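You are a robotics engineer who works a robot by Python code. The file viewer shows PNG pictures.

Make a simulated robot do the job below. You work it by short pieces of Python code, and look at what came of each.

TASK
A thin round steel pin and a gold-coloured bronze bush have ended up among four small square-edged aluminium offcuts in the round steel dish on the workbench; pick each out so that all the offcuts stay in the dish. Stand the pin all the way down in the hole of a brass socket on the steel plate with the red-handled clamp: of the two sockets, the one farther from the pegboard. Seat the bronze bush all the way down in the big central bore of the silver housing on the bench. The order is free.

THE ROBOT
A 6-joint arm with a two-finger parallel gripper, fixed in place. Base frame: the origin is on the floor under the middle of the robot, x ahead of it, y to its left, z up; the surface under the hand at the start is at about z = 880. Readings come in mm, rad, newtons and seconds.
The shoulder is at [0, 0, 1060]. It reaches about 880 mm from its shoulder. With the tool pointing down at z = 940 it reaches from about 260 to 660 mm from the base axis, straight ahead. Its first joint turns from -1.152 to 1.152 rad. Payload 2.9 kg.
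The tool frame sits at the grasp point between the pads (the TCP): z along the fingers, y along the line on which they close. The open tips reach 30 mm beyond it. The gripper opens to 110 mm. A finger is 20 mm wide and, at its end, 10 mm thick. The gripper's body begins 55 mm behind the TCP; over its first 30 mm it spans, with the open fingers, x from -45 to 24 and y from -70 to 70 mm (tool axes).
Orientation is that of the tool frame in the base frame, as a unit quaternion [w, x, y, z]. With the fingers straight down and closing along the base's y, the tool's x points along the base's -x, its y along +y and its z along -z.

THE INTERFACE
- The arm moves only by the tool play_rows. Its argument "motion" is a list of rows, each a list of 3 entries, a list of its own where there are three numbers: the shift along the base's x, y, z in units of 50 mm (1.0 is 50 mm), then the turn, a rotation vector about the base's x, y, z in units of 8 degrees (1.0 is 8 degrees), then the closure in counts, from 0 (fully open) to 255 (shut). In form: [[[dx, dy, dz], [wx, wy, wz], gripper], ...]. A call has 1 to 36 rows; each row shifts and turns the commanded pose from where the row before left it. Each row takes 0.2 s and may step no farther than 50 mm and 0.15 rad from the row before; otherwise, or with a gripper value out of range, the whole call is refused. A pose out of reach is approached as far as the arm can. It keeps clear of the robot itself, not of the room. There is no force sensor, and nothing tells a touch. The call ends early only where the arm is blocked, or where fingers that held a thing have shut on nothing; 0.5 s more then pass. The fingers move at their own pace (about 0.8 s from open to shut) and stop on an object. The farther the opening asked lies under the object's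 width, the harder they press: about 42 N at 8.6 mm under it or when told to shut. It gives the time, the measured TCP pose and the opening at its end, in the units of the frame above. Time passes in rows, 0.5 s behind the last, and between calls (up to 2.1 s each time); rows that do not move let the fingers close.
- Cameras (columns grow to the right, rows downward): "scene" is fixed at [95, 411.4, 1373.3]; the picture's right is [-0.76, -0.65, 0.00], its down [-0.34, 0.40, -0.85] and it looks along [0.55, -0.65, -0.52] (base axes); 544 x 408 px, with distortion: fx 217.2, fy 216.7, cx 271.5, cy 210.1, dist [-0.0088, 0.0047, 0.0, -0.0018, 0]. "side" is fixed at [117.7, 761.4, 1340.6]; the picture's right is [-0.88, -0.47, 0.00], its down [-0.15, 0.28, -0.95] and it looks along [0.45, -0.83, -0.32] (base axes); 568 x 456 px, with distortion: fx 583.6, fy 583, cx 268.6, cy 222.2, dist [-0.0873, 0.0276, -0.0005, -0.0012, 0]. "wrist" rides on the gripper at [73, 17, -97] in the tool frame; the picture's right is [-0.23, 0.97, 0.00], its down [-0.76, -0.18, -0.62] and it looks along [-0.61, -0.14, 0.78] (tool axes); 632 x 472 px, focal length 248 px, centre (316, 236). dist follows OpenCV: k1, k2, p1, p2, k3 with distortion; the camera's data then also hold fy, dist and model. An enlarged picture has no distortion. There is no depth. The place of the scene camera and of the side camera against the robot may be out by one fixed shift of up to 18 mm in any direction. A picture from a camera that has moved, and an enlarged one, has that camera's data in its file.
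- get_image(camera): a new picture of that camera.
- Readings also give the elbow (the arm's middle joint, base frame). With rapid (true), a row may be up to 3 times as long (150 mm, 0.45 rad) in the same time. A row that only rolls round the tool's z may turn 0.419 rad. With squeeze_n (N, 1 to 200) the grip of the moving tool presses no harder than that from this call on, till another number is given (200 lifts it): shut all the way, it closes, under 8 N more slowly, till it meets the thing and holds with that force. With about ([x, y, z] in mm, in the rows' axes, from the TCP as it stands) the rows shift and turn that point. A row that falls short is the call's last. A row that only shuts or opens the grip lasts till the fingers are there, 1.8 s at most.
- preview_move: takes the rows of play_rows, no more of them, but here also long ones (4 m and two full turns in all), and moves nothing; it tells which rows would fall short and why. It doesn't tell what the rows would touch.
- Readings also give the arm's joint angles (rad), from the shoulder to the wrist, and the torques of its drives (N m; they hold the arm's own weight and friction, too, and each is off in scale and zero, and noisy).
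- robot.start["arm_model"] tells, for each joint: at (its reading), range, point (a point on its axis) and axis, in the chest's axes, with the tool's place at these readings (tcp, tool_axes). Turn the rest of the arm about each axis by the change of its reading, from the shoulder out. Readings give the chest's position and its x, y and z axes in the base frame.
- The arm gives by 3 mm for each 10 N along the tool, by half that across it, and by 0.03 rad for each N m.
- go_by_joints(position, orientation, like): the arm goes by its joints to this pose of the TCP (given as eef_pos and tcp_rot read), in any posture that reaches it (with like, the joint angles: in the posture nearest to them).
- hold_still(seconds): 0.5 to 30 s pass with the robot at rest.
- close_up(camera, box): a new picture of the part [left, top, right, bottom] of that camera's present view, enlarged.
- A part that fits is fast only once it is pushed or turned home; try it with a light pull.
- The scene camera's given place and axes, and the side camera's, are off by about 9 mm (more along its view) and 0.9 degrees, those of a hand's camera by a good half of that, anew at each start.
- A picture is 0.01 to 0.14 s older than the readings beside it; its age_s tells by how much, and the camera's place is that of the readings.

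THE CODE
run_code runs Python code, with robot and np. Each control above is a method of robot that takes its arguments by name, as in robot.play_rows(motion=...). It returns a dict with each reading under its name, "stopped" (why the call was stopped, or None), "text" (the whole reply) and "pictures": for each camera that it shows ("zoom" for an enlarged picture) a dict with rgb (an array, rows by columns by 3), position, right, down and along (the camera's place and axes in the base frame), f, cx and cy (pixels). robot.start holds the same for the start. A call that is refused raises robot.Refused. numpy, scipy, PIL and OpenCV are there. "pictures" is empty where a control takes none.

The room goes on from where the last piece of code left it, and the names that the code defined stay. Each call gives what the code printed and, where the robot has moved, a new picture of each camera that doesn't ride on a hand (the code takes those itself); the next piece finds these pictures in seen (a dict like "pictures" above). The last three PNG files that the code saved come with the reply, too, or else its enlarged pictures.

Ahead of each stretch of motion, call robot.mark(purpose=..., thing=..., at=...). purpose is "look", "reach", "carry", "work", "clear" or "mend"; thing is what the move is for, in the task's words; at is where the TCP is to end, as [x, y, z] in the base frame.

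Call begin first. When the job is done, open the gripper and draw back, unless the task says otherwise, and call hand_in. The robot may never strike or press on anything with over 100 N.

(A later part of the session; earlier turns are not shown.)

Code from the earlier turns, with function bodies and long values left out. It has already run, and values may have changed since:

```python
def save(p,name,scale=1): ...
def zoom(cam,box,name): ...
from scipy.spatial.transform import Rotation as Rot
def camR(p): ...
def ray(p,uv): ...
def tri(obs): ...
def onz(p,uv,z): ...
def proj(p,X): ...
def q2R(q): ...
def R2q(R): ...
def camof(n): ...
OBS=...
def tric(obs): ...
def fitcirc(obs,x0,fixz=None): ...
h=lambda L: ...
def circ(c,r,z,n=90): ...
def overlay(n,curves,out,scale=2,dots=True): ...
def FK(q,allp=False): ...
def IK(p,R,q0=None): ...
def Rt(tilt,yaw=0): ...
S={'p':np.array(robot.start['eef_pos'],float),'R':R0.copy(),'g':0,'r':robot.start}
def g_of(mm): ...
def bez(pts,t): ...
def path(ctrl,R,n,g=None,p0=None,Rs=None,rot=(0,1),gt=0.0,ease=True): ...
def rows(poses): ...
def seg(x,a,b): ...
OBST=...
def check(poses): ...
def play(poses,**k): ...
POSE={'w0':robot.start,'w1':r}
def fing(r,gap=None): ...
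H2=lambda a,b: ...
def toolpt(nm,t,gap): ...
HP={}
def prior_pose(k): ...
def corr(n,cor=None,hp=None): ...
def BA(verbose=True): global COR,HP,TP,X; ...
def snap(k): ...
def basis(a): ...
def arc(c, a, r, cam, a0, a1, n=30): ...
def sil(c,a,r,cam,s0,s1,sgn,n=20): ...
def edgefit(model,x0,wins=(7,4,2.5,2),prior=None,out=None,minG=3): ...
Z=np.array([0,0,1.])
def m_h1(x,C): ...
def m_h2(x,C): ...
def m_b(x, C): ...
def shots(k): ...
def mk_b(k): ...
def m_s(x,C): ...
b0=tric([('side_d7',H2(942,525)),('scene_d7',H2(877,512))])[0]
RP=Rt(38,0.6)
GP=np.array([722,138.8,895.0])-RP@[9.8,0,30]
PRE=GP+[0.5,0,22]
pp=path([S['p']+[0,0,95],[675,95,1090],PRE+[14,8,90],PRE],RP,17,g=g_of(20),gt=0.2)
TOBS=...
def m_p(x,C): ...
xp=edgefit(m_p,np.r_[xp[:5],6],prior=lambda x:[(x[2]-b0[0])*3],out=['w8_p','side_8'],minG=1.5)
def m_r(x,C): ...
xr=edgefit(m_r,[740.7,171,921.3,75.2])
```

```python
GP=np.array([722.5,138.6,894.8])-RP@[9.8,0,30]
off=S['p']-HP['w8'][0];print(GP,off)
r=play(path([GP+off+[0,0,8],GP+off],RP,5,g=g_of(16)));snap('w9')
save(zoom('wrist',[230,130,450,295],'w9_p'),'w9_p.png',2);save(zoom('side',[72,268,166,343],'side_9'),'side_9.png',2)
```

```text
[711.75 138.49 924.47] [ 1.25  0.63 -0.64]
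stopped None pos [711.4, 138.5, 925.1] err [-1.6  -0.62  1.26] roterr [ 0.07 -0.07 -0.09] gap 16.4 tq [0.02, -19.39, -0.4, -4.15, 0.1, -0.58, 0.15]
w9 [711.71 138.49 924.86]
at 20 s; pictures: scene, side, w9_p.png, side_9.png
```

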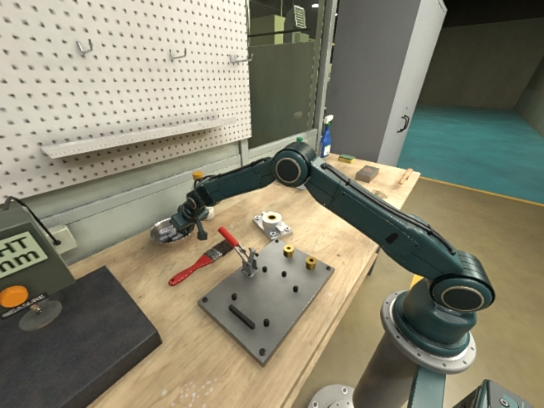

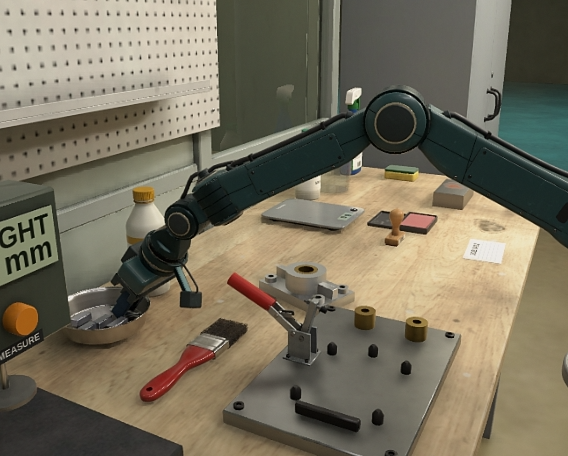

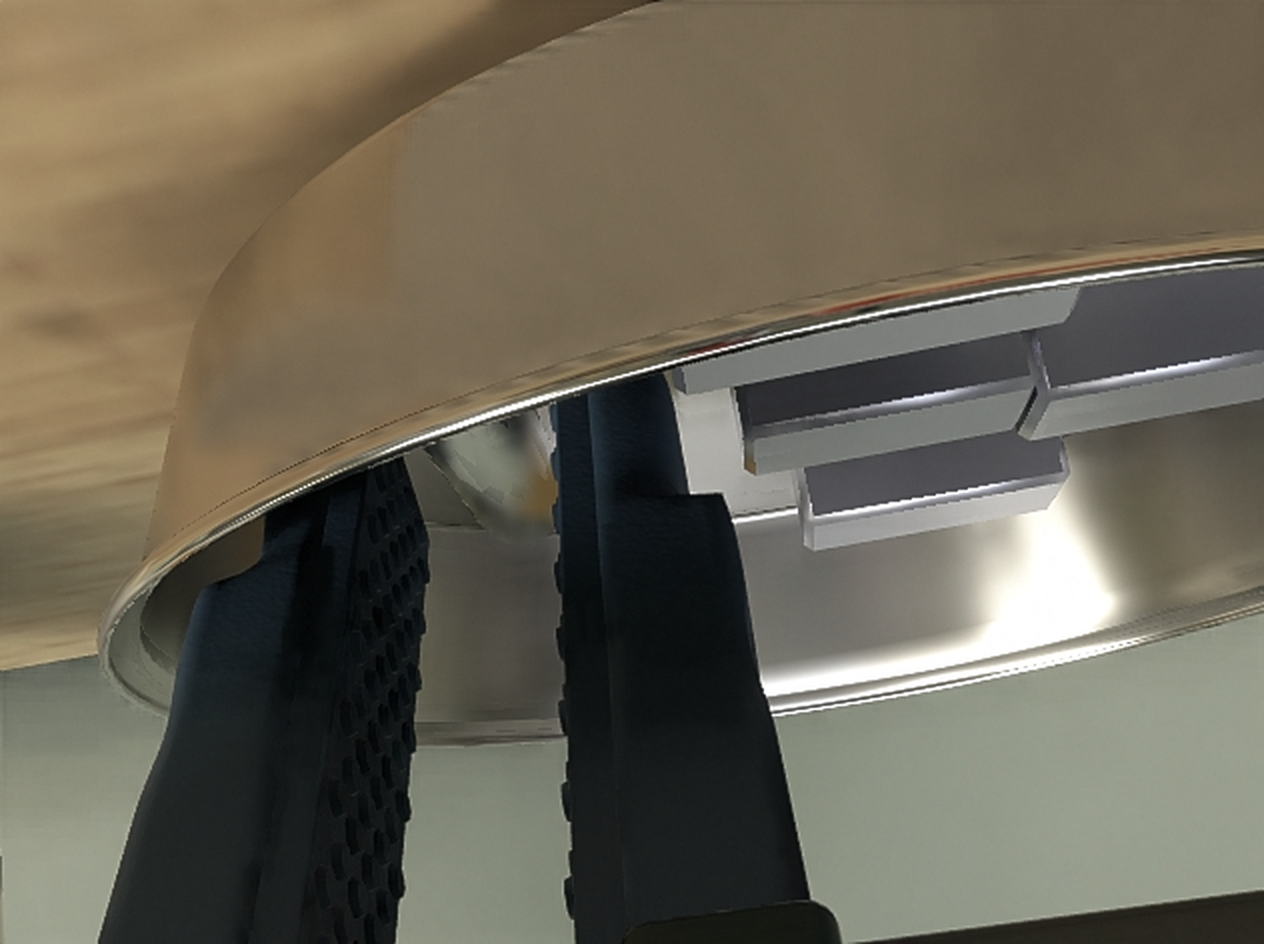

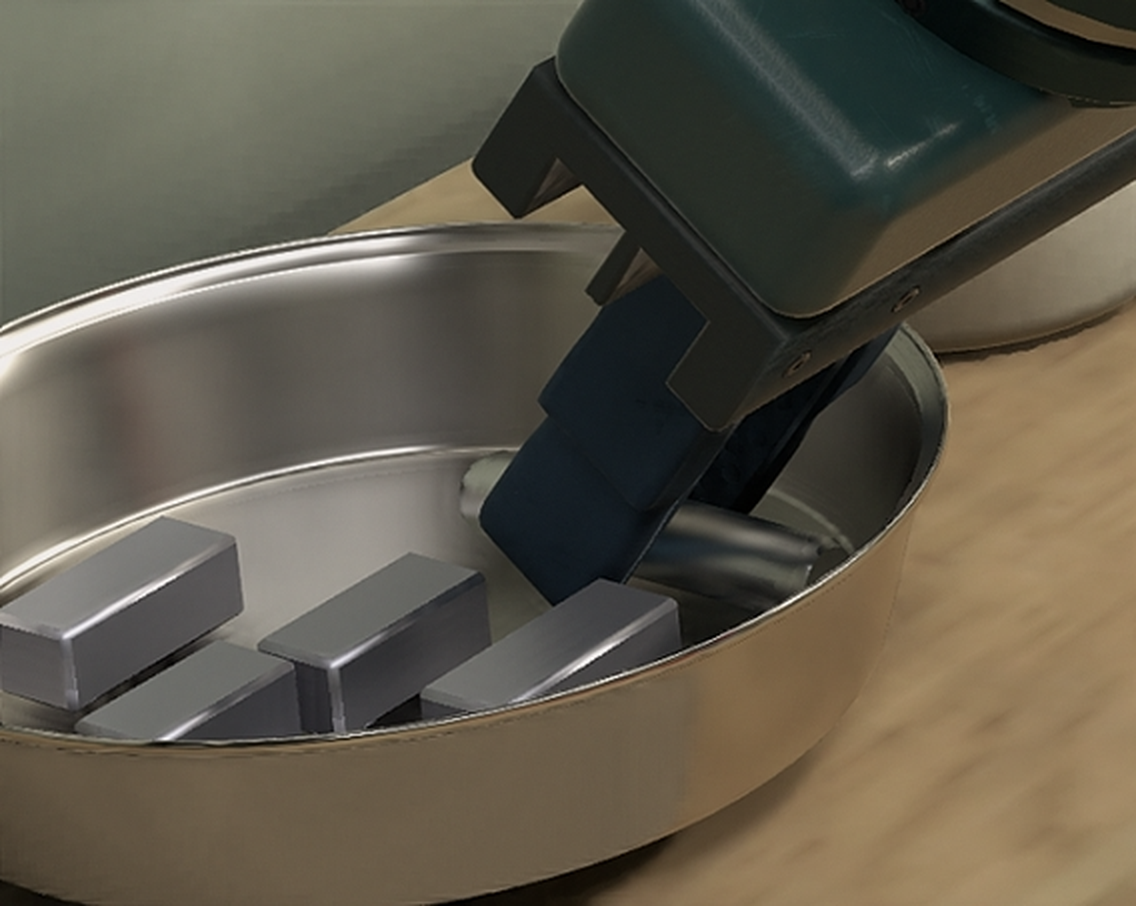

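```python
for k,uv in zip(['n1','n2','n3','n4'],[(813,551),(756,475),(686,394),(1030,440)]): OBS[k].append(('w9_p',H2(*uv)))
TOBS+=[('w9','side_9','s4',H2(797,365)),('w9','side_9','s3',H2(906,301))]
BA(False);c=HP['w9'][0]+HP['w9'][1]@[9.8,0,30];print('corner',c,X['n3'])
if c[2]<896.3:
    dz=-min(max(c[2]-894.6,0),1.2);p=S['p']+[0,0,dz]
    r=play([(p,RP,255),(p,RP,255)]);snap('w10')
    save(zoom('wrist',[230,130,450,295],'w10_p'),'w10_p.png',1);save(zoom('side',[72,268,166,343],'side_10'),'side_10.png',1)
```

```text
28.46726325590048
[[ -3.86   8.54  -0.33   4.09  -3.41   6.34]
 [ -8.04   0.41  -9.99 -12.05  17.87   4.68]
 [  2.2   -4.03  -2.75  -2.64  -8.84 -10.04]]
[  23.34   45.89   25.17  -64.07    9.74   30.01    0.77   29.65   12.73 -105.86]
[[ 0.09 -0.52  0.03 -1.15  0.07  0.01]
 [ 0.36  0.37  0.13  0.15 -0.02 -0.04]
 [-0.66  0.15  0.   -0.18 -0.13  1.02]
 [ 0.16  0.36  0.16  0.31 -0.18  0.07]
 [-0.31  0.25 -0.75  0.1   0.11 -0.11]
 [ 0.12 -0.9   0.31 -0.35  0.31 -0.47]
 [ 0.13  0.02 -0.12 -0.16 -0.2  -0.49]]
corner [722.66 138.59 895.08] [713.4  159.66 905.63]
stopped None pos [711.4, 138.7, 924.8] err [-1.6  -0.42  1.45] roterr [-0.   -0.17 -0.24] gap 10.5 tq [0.22, -17.49, -0.33, -3.48, 0.01, -0.3, 0.11]
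w10 [711.74 138.65 924.53]
at 21 s; pictures: scene, side, w10_p.png, side_10.png
```

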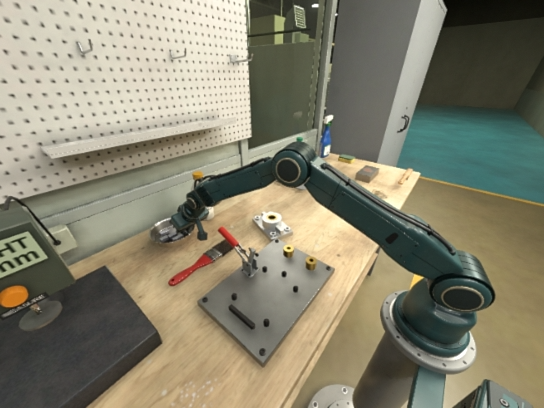

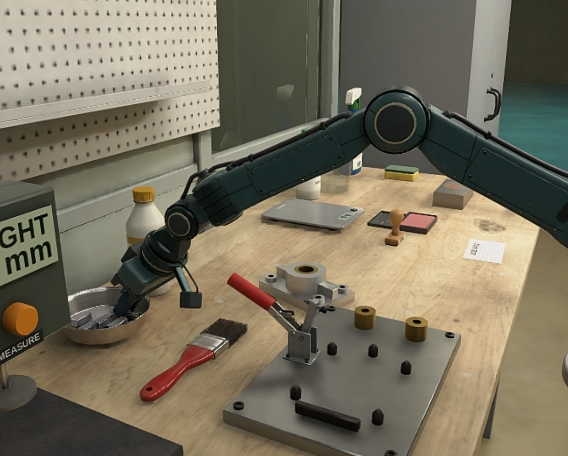

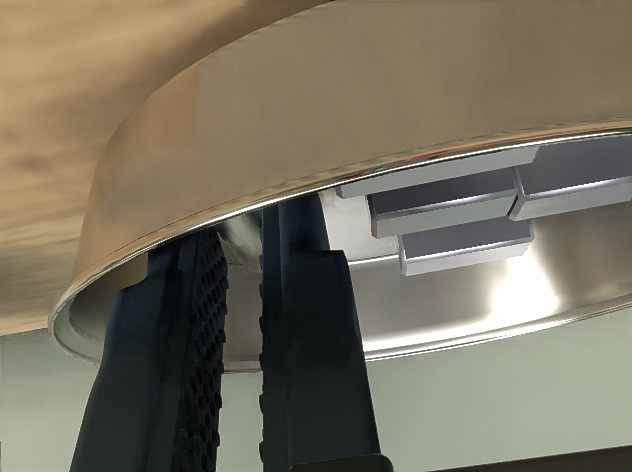

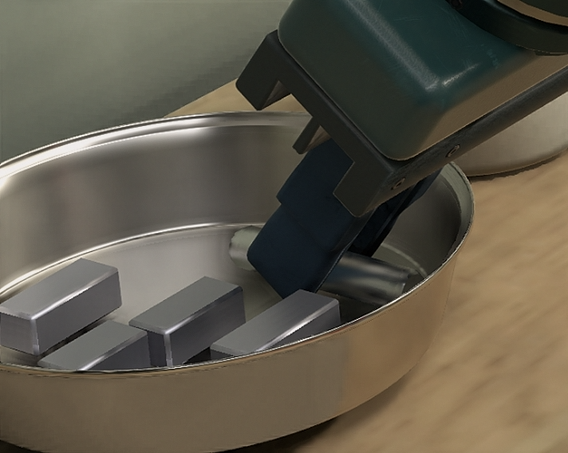

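```python
pw,Rw=prior_pose('w10')
tipT=Rw.T@(np.array([xp[0],xp[1],xp[4]])-pw);tipT[1]=0;print(tipT)
RS=Rt(-52,0)
SA=X['sockA'].copy();HOVP=SA+[0,0,12]-RS@tipT;print(HOVP)
robot.mark(purpose='carry',thing='steel pin',at=(HOVP-[0,0,25]).tolist())
p0=S['p'];r=play([(p0+[dz*.15,dz*.08,dz],RP,255) for dz in (4,12,26,44)]);snap('w11')
save(zoom('wrist',[230,90,430,270],'w11_p'),'w11_p.png',2);save(zoom('side',[72,255,166,330],'side_11'),'side_11.png',2)
pp=path([S['p']+[15,0,120],[480,0,1090],HOVP+[0,0,80],HOVP],RS,22,rot=(0.08,0.9))
check(pp);print([round(np.linalg.norm(x[0])*50) for x in rows(pp)])
```

```text
[-16.92   0.    44.73]
[315.35  -0.1  978.14]
stopped None pos [718.1, 142.1, 967.9] err [-1.5  -0.54  0.55] roterr [-0.   -0.07 -0.24] gap 10.5 tq [0.32, -18.74, -0.3, -4.45, 0.04, -0.67, 0.1]
w11 [718.04 142.76 968.  ]
{'handle': (34, 'cam', 0), 'clamparm': (28, 'b1', 21), 'bottle': (50, 'b2', 0)} max step 39.93965621654875 0.11513981727380095 q [-0.    0.68  0.    1.78  0.    1.59 -0.  ]
every row is in reach
[9, 12, 14, 17, 21, 26, 30, 34, 38, 40, 40, 39, 36, 33, 28, 24, 20, 16, 13, 10, 8, 6]
at 22 s; pictures: scene, side, w11_p.png, side_11.png
```

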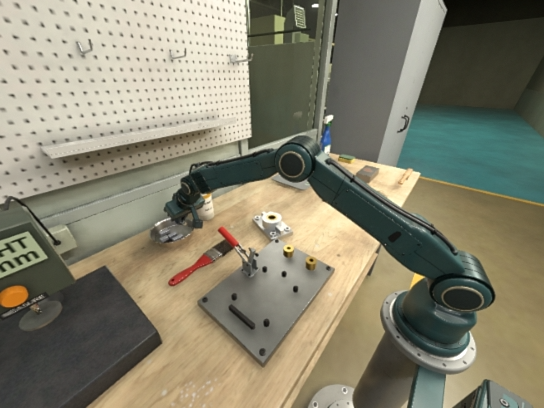

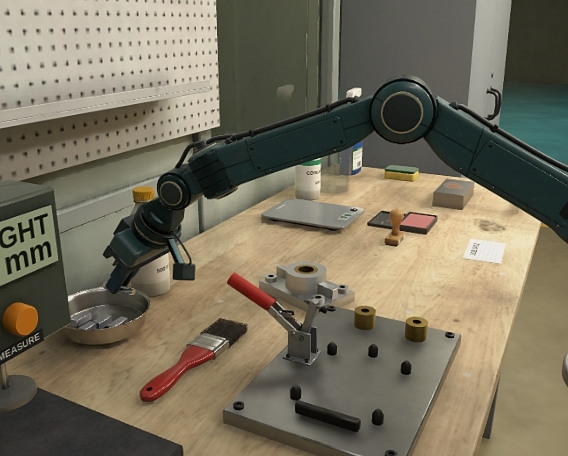

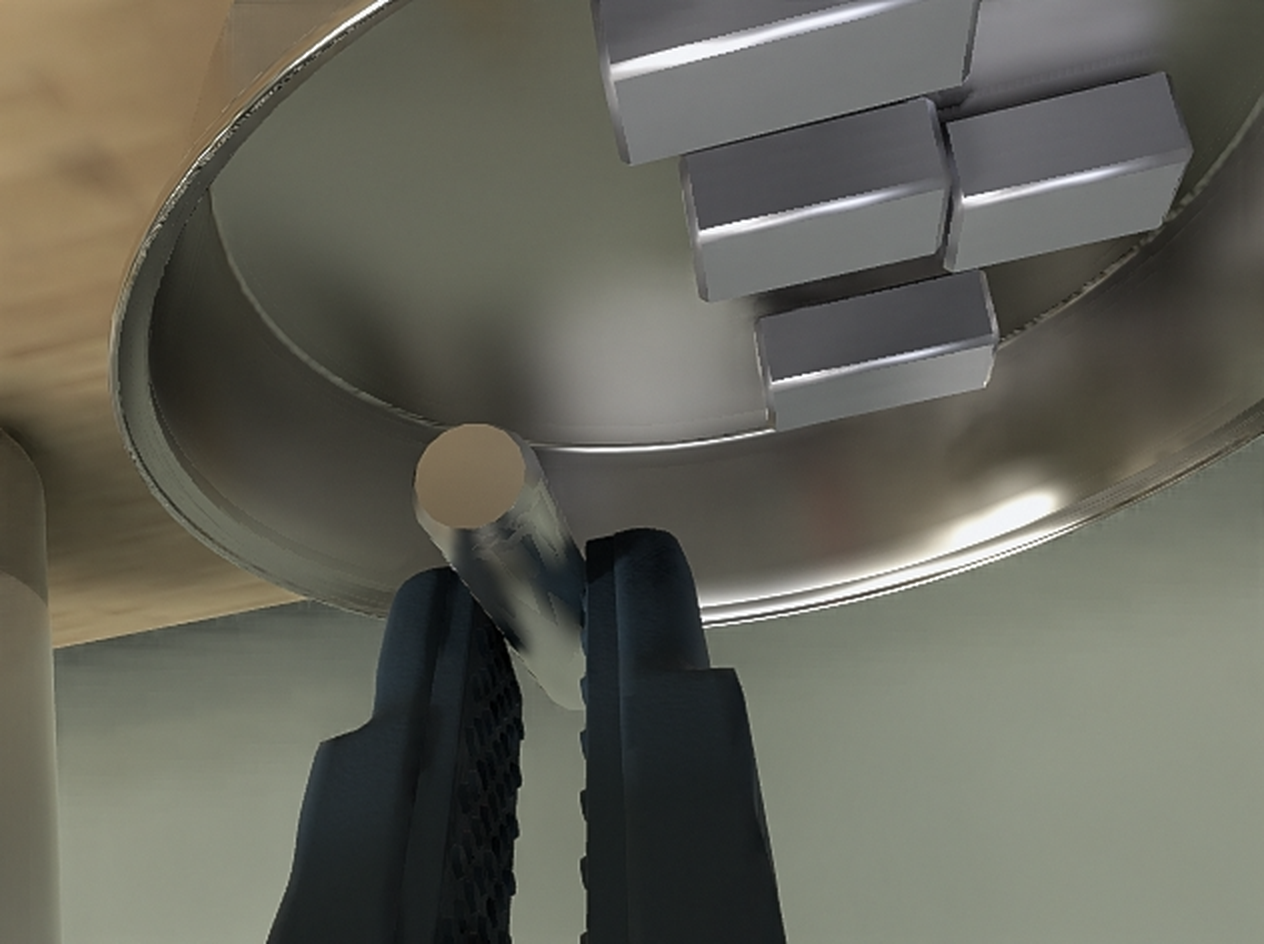

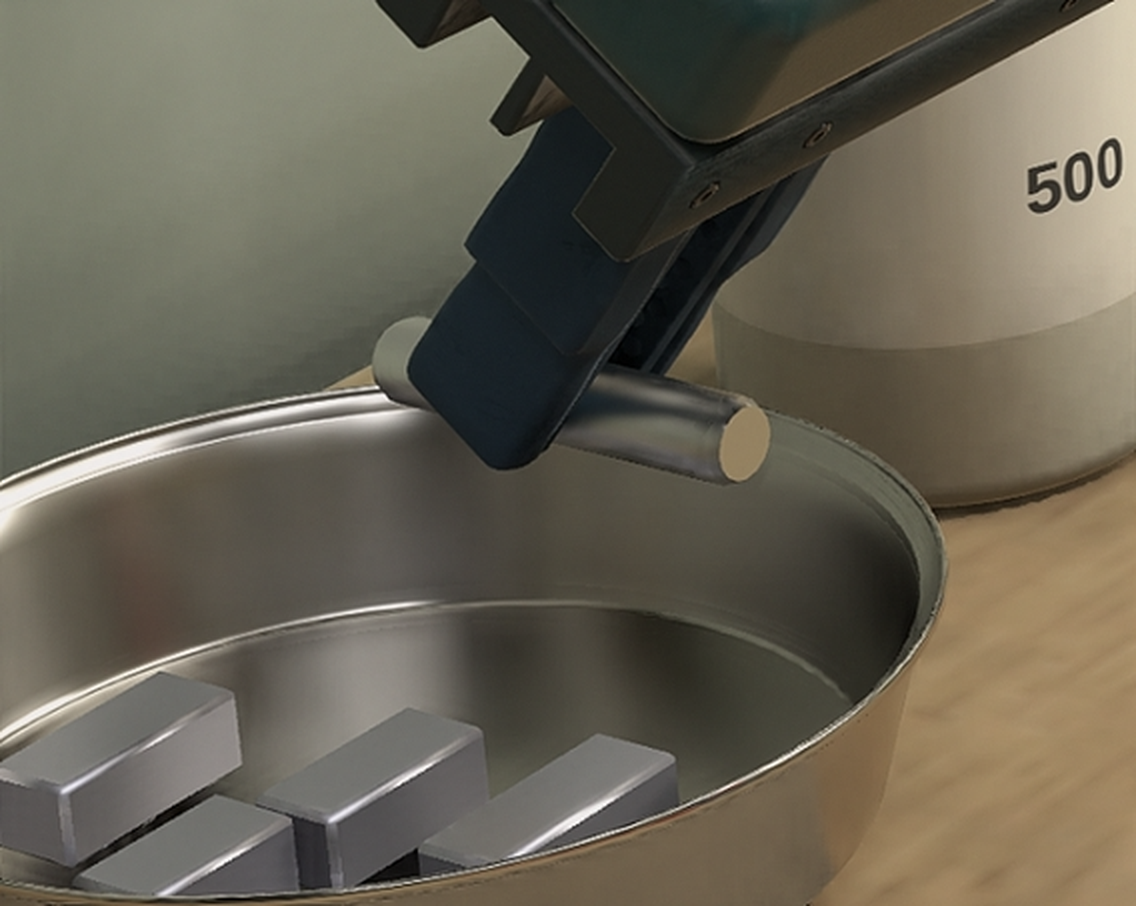

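```python
for k,uv in zip(['n1','n2','n3','n4'],[(777,431),(708,302),(630,165),(953,273)]): OBS[k].append(('w11_p',H2(*uv)))
TOBS+=[('w11','side_11','s4',H2(707,197)),('w11','side_11','s3',H2(819,136))]
POSE.pop('w10');BA(False)
pw,Rw=HP['w11']
def m_q(x,C):
    N=x[:3];a=np.array([1,x[3],x[4]]);a=a/np.linalg.norm(a);Lp,rp,re=x[5:8];L=[]
    n='w11_p';c=C(n);L+=[(n,arc(N,a,re,c,-180,175,50)),(n,sil(N,a,rp,c,3,22,1)),(n,sil(N,a,rp,c,3,22,-1)),(n,sil(N,a,rp,c,42,57,1,10))]
    n='side_11';c=C(n);L+=[(n,arc(N,a,re,c,-180,175,50)),(n,sil(N,a,rp,c,3,22,1)),(n,sil(N,a,rp,c,3,22,-1)),(n,arc(N+a*Lp,a,re,c,-70,70,15))]
    return L
N0=tric([('w11_p',H2(470,477)),('side_11',H2(745,444))]);print(N0)
xq=edgefit(m_q,np.r_[N0[0],0.007,0,60,5.95,5.1],wins=(5,3,2,2),out=['w11_p','side_11'],minG=1.5)
a=np.array([1,xq[3],xq[4]]);a/=np.linalg.norm(a)
print(xq,np.degrees(xq[3:5]));topT=Rw.T@(xq[:3]-pw);axT=Rw.T@a;tipT2=topT+axT*xq[5];print(topT,tipT2,np.degrees(RS@axT))
```

```text
29.83466021345252
[[ -3.87   8.47  -0.53   4.    -3.43   6.31]
 [ -8.02   0.34 -10.16 -12.17  17.8    4.64]
 [  2.19  -4.    -2.76  -2.55  -8.82 -10.07]]
[  23.34   45.89   25.17  -64.09    9.74   30.      0.77   29.65   12.72 -105.9 ]
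[[ 0.09 -0.53  0.04 -1.1   0.07  0.01]
 [ 0.39  0.47  0.12  0.18  0.   -0.09]
 [-0.63  0.25 -0.02 -0.18 -0.09  0.96]
 [ 0.16  0.38  0.15  0.33 -0.17  0.07]
 [-0.32  0.28 -0.78  0.12  0.11 -0.12]
 [ 0.09 -0.71  0.34 -0.23  0.29 -0.42]
 [ 0.11  0.2  -0.1  -0.01 -0.3  -0.37]
 [ 0.02 -0.54  0.01 -0.64  0.05  0.05]]
(array([699.85, 141.95, 943.26]), array([0.03, 0.03]))
n 190 med 0.29 sd [0.06 0.03 0.04 0.   0.   0.17 0.02 0.02]
[699.98 141.84 943.15   0.02   0.01  59.64   5.98   5.  ] [0.96 0.38]
[29.56 -0.23  8.41] [-17.62   0.39  44.89] [  0.29   0.59 -57.29]
at 22 s; pictures: o1.png, o2.png
```

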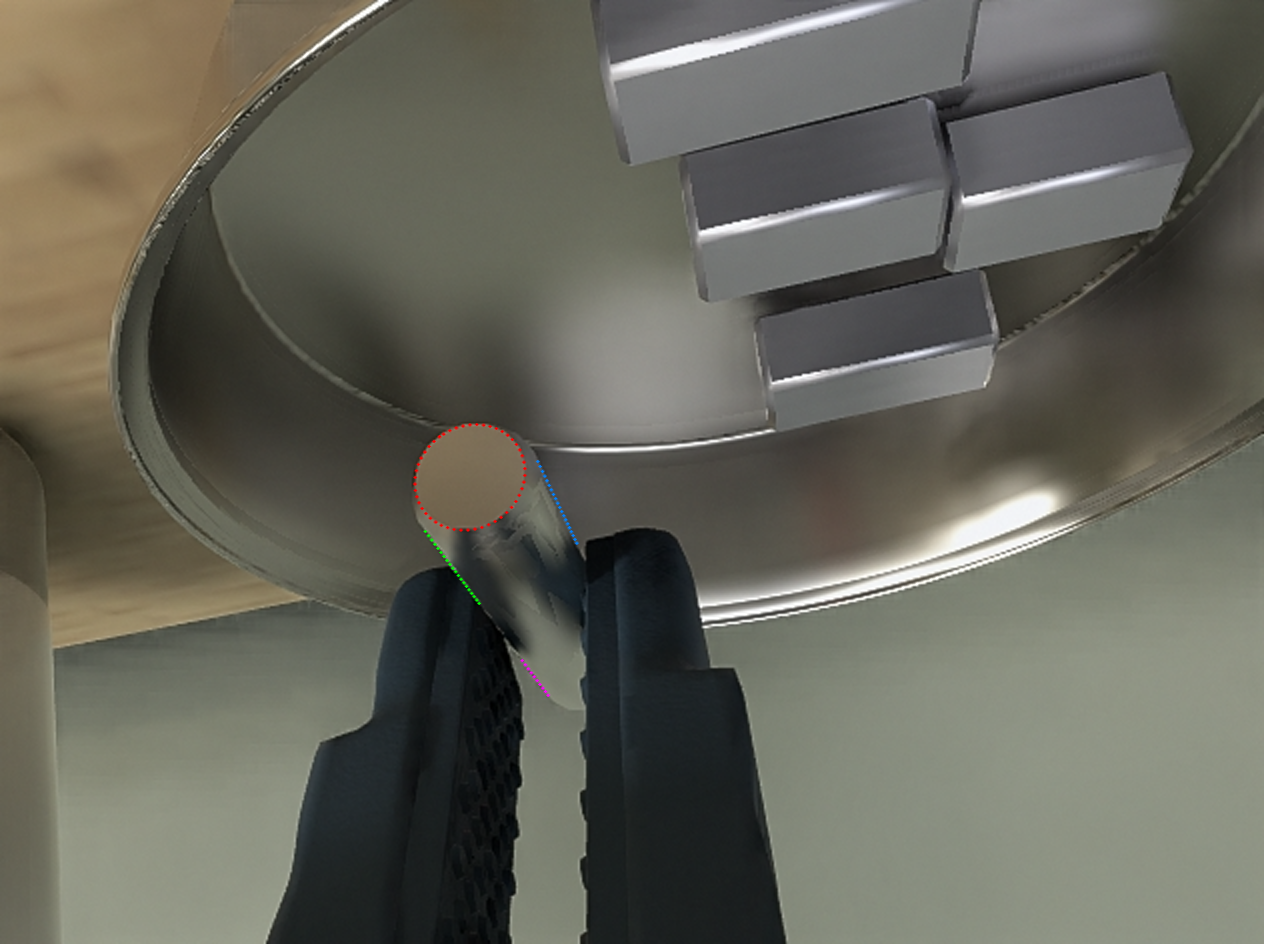

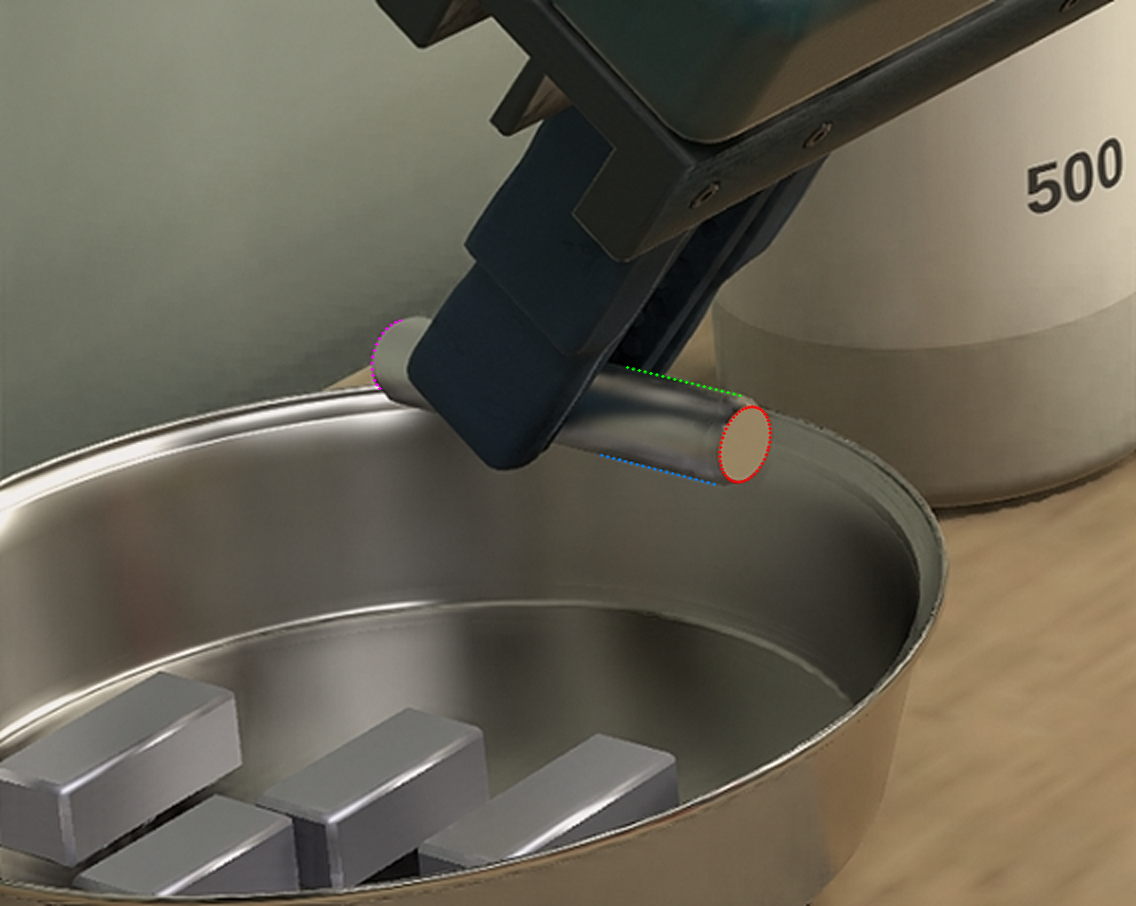

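```python
RS=Rt(-52.2,0);tipT=np.array([-17.6,0.1,45.0]);SA=X['sockA'].copy();HOVP=SA+[0.7,0,9]-RS@tipT
pp=path([S['p']+[15,0,120],[480,0,1090],HOVP+[0,0,80],HOVP],RS,22,rot=(0.08,0.9))
r=play(pp);snap('w12')
def shotp(k):
    save(zoom('wrist',[265,165,385,255],'w%d_p'%k),'a.png',2);save(zoom('side',[370,262,464,340],'side_%d'%k),'b.png',2);save(zoom('scene',[275,222,345,275],'scene_%d'%k),'c.png',2)
shotp(12)
```

```text
stopped None pos [315.1, -0.7, 976.0] err [-0.86 -0.53  0.25] roterr [ 0.1   0.11 -0.05] gap 10.5 tq [0.35, -13.23, -0.43, -1.76, -0.04, 0.94, 0.06]
w12 [315.01  -1.08 975.25]
at 27 s; pictures: scene, side, b.png, scene_12.png, c.png
```

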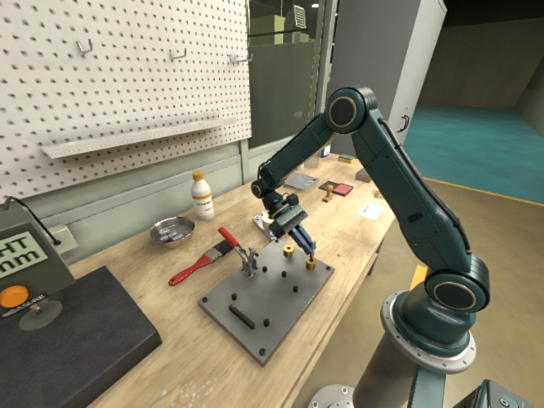

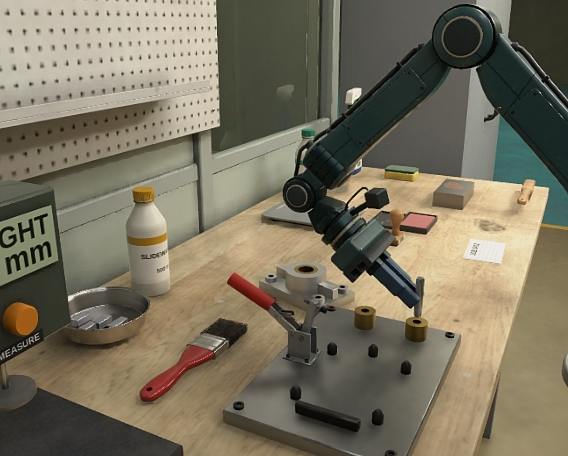

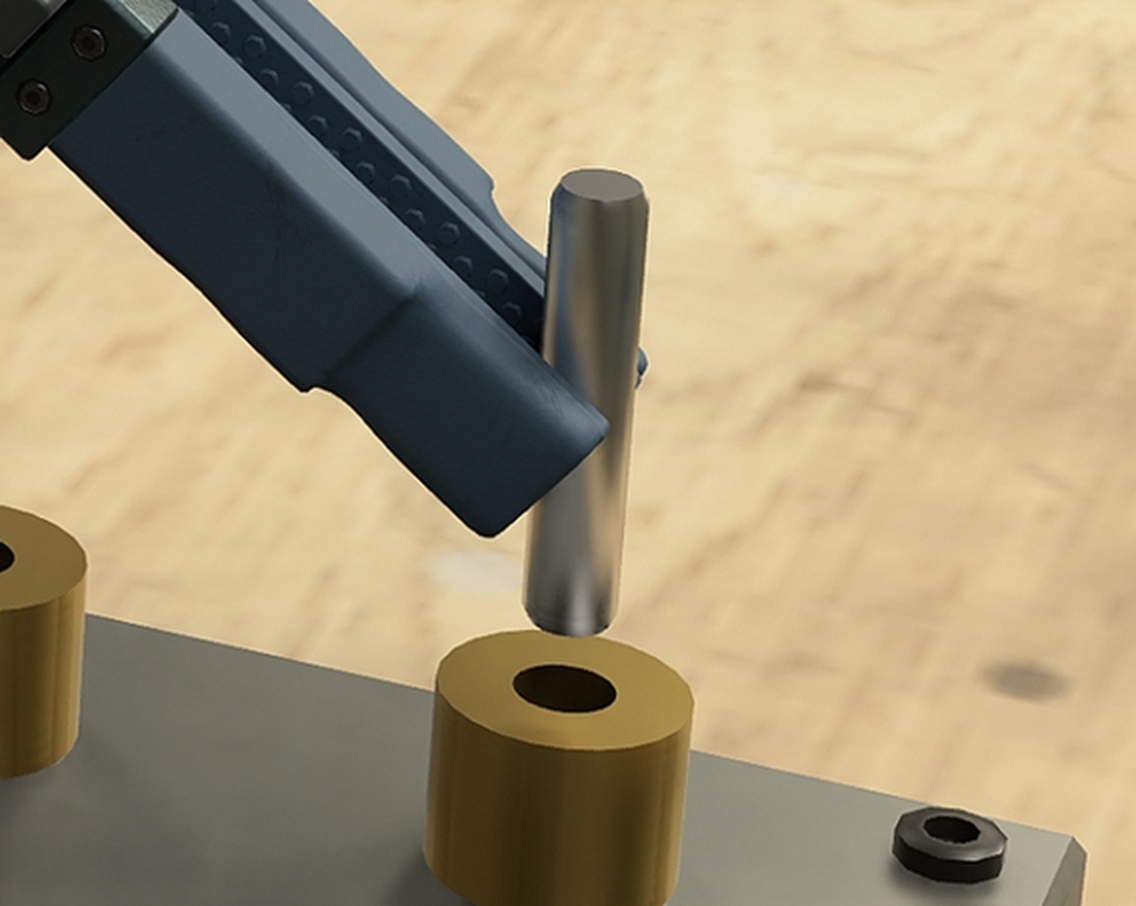

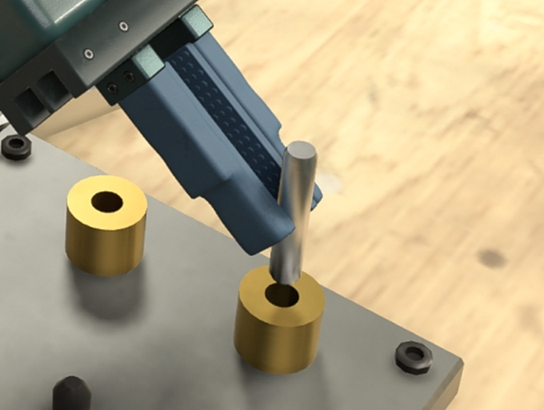

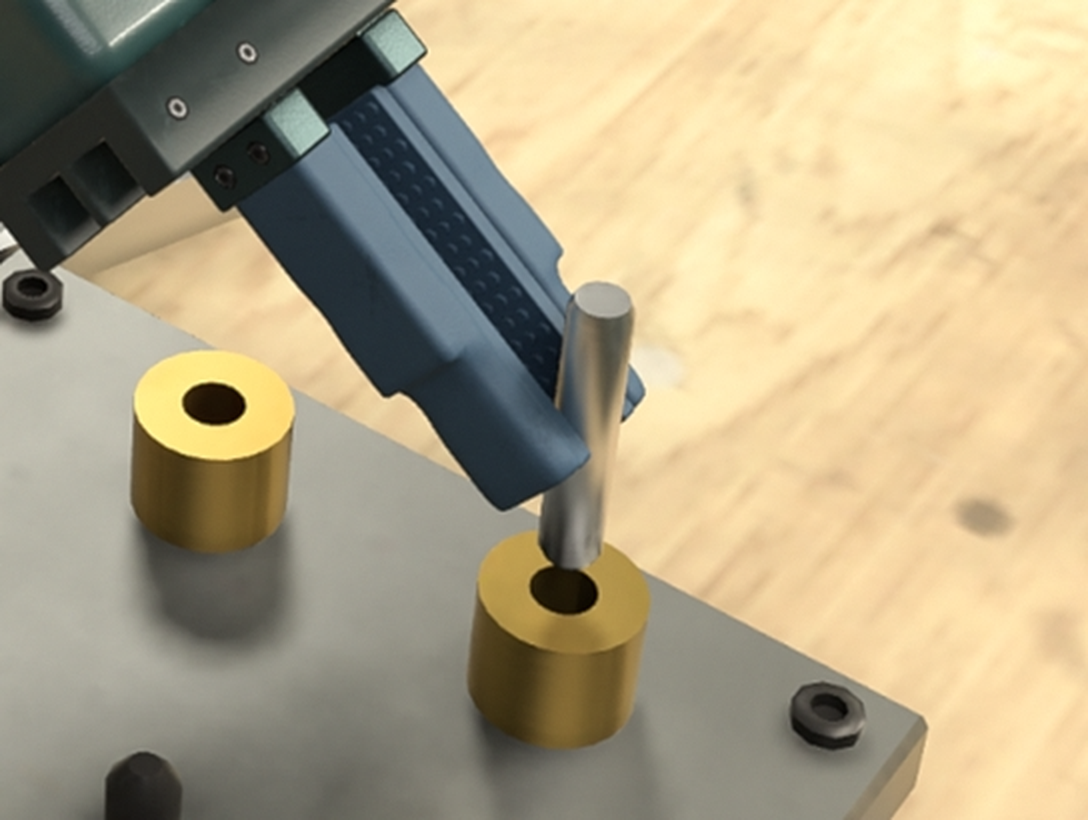

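```python
def m_a(x,C): return [(n,arc(x[:3],Z,rr,C(n),*rg,50)) for n,rg in [('side_12',(-140,140)),('scene_12',(-130,130))] for rr in x[3:5]]
xa=edgefit(m_a,np.r_[SA,6.4,16]);print(xa);SC=xa[:3]
def mk_p(k,hole=True):
  def m(x,C):
    a=np.array([x[3],x[4],1.]);a/=np.linalg.norm(a);L=[];Lp=x[8];rp,re=5.96,5.0
    n='w%d_p'%k;c=C(n);o=x[5:8];b=x[:3]+o
    L+=[(n,arc(b+a*Lp,a,re,c,-180,175,50)),(n,sil(b,a,rp,c,38,57,1)),(n,sil(b,a,rp,c,38,57,-1)),(n,sil(b,a,rp,c,3,18,-1,10)),(n,arc(SC+o,Z,xa[4],c,-180,178,140))]
    for n in ['side_%d'%k,'scene_%d'%k]:
        c=C(n);b=x[:3]
        L+=[(n,arc(b+a*Lp,a,re,c,-180,175,30)),(n,sil(b,a,rp,c,3,24,1)),(n,sil(b,a,rp,c,40,56,1)),(n,sil(b,a,rp,c,3,11,-1,10)),(n,sil(b,a,rp,c,42,56,-1,12)),(n,arc(b,a,re,c,-50,50,10))]
    return L
  return m
pw,Rw=prior_pose('w12');t0=pw+Rw@tipT
x12=edgefit(mk_p(12),np.r_[t0,0,0,0,0,0,60],prior=lambda x:np.r_[x[5:8]/1.0,(x[8]-60)/.3],out=['w12_p','side_12'],minG=2)
print(x12[:3]-SC,np.degrees(x12[3:5]),x12[5:],t0-SC)
```

```text
n 197 med 0.12 sd [0.03 0.09 0.06 0.02 0.02]
[290.44  -0.03 925.18   6.34  15.92]
n 317 med 0.23 sd [0.03 0.04 0.06 0.   0.   0.05 0.04 0.12 0.06]
[ 0.34 -0.24  9.8 ] [ 0.43 -0.41] [-0.79 -0.5  -0.9  59.73] [-0.21 -0.81  8.59]
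at 27 s; pictures: o1.png, o2.png
```

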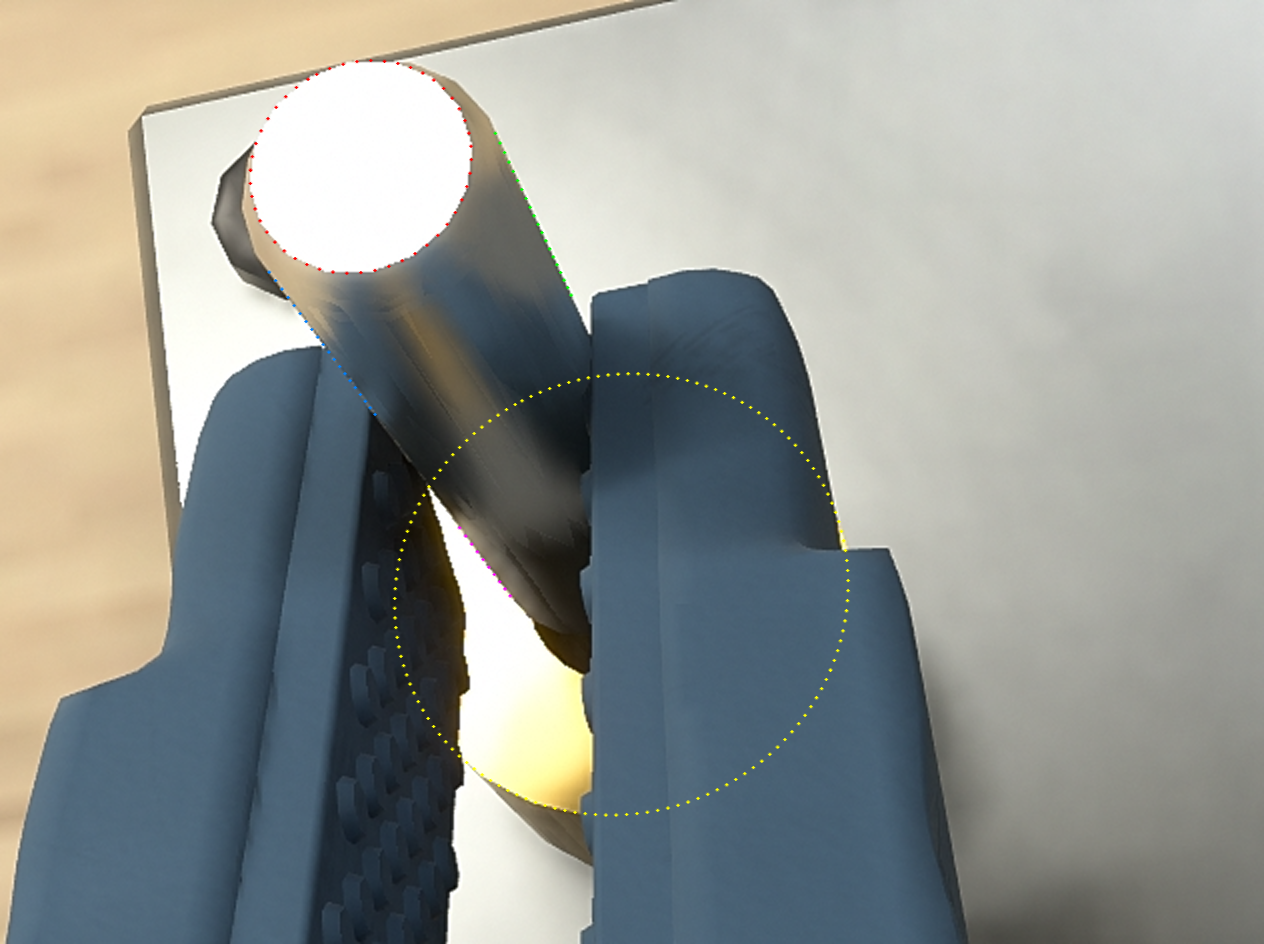

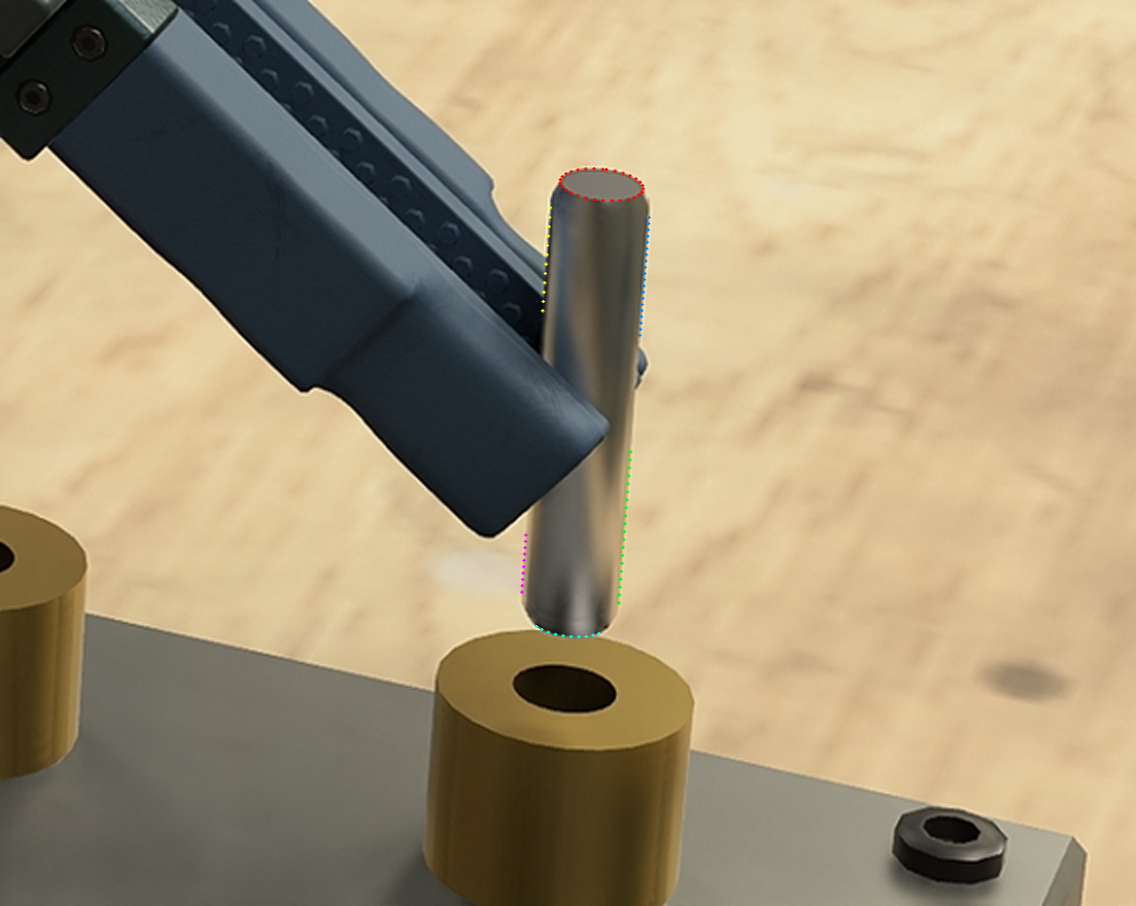

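```python
dR=Rot.from_rotvec(np.radians([-0.35,-0.4,0])).as_matrix();RS2=dR@RS
tip=S['p']+RS@tipT+[-0.34,0.24,0]
r=play([(tip+[0,0,dz]-RS2@tipT,RS2,255) for dz in (-4.5,-8)]);snap('w13');shotp(13)
pw,Rw=prior_pose('w13');t0=pw+Rw@tipT;g0=SC+[0,0,2.3]
x13=edgefit(mk_p(13),np.r_[g0,0,0,t0-g0+[-.2,0,0.3],59.8],prior=lambda x:np.r_[x[5:8]/1.0,(x[8]-59.75)/.1],out=['w13_p','side_13','scene_13'],minG=2)
print(x13[:3]-SC,np.degrees(x13[3:5]),x13[5:],t0-SC)
```

```text
stopped None pos [315.1, 0.0, 968.9] err [-0.23 -0.32  0.98] roterr [ 0.15  0.15 -0.16] gap 10.5 tq [0.0, -12.89, -0.51, -1.6, -0.23, 0.95, 0.16]
w13 [315.09  -0.07 968.36]
n 331 med 0.25 sd [0.04 0.04 0.04 0.   0.   0.05 0.03 0.11 0.04]
[ 0.09 -0.1   2.16] [0.06 0.04] [-0.03  0.13 -0.03 59.76] [ 0.17 -0.09  1.52]
at 28 s; pictures: scene, side, o1.png, o2.png, o3.png
```

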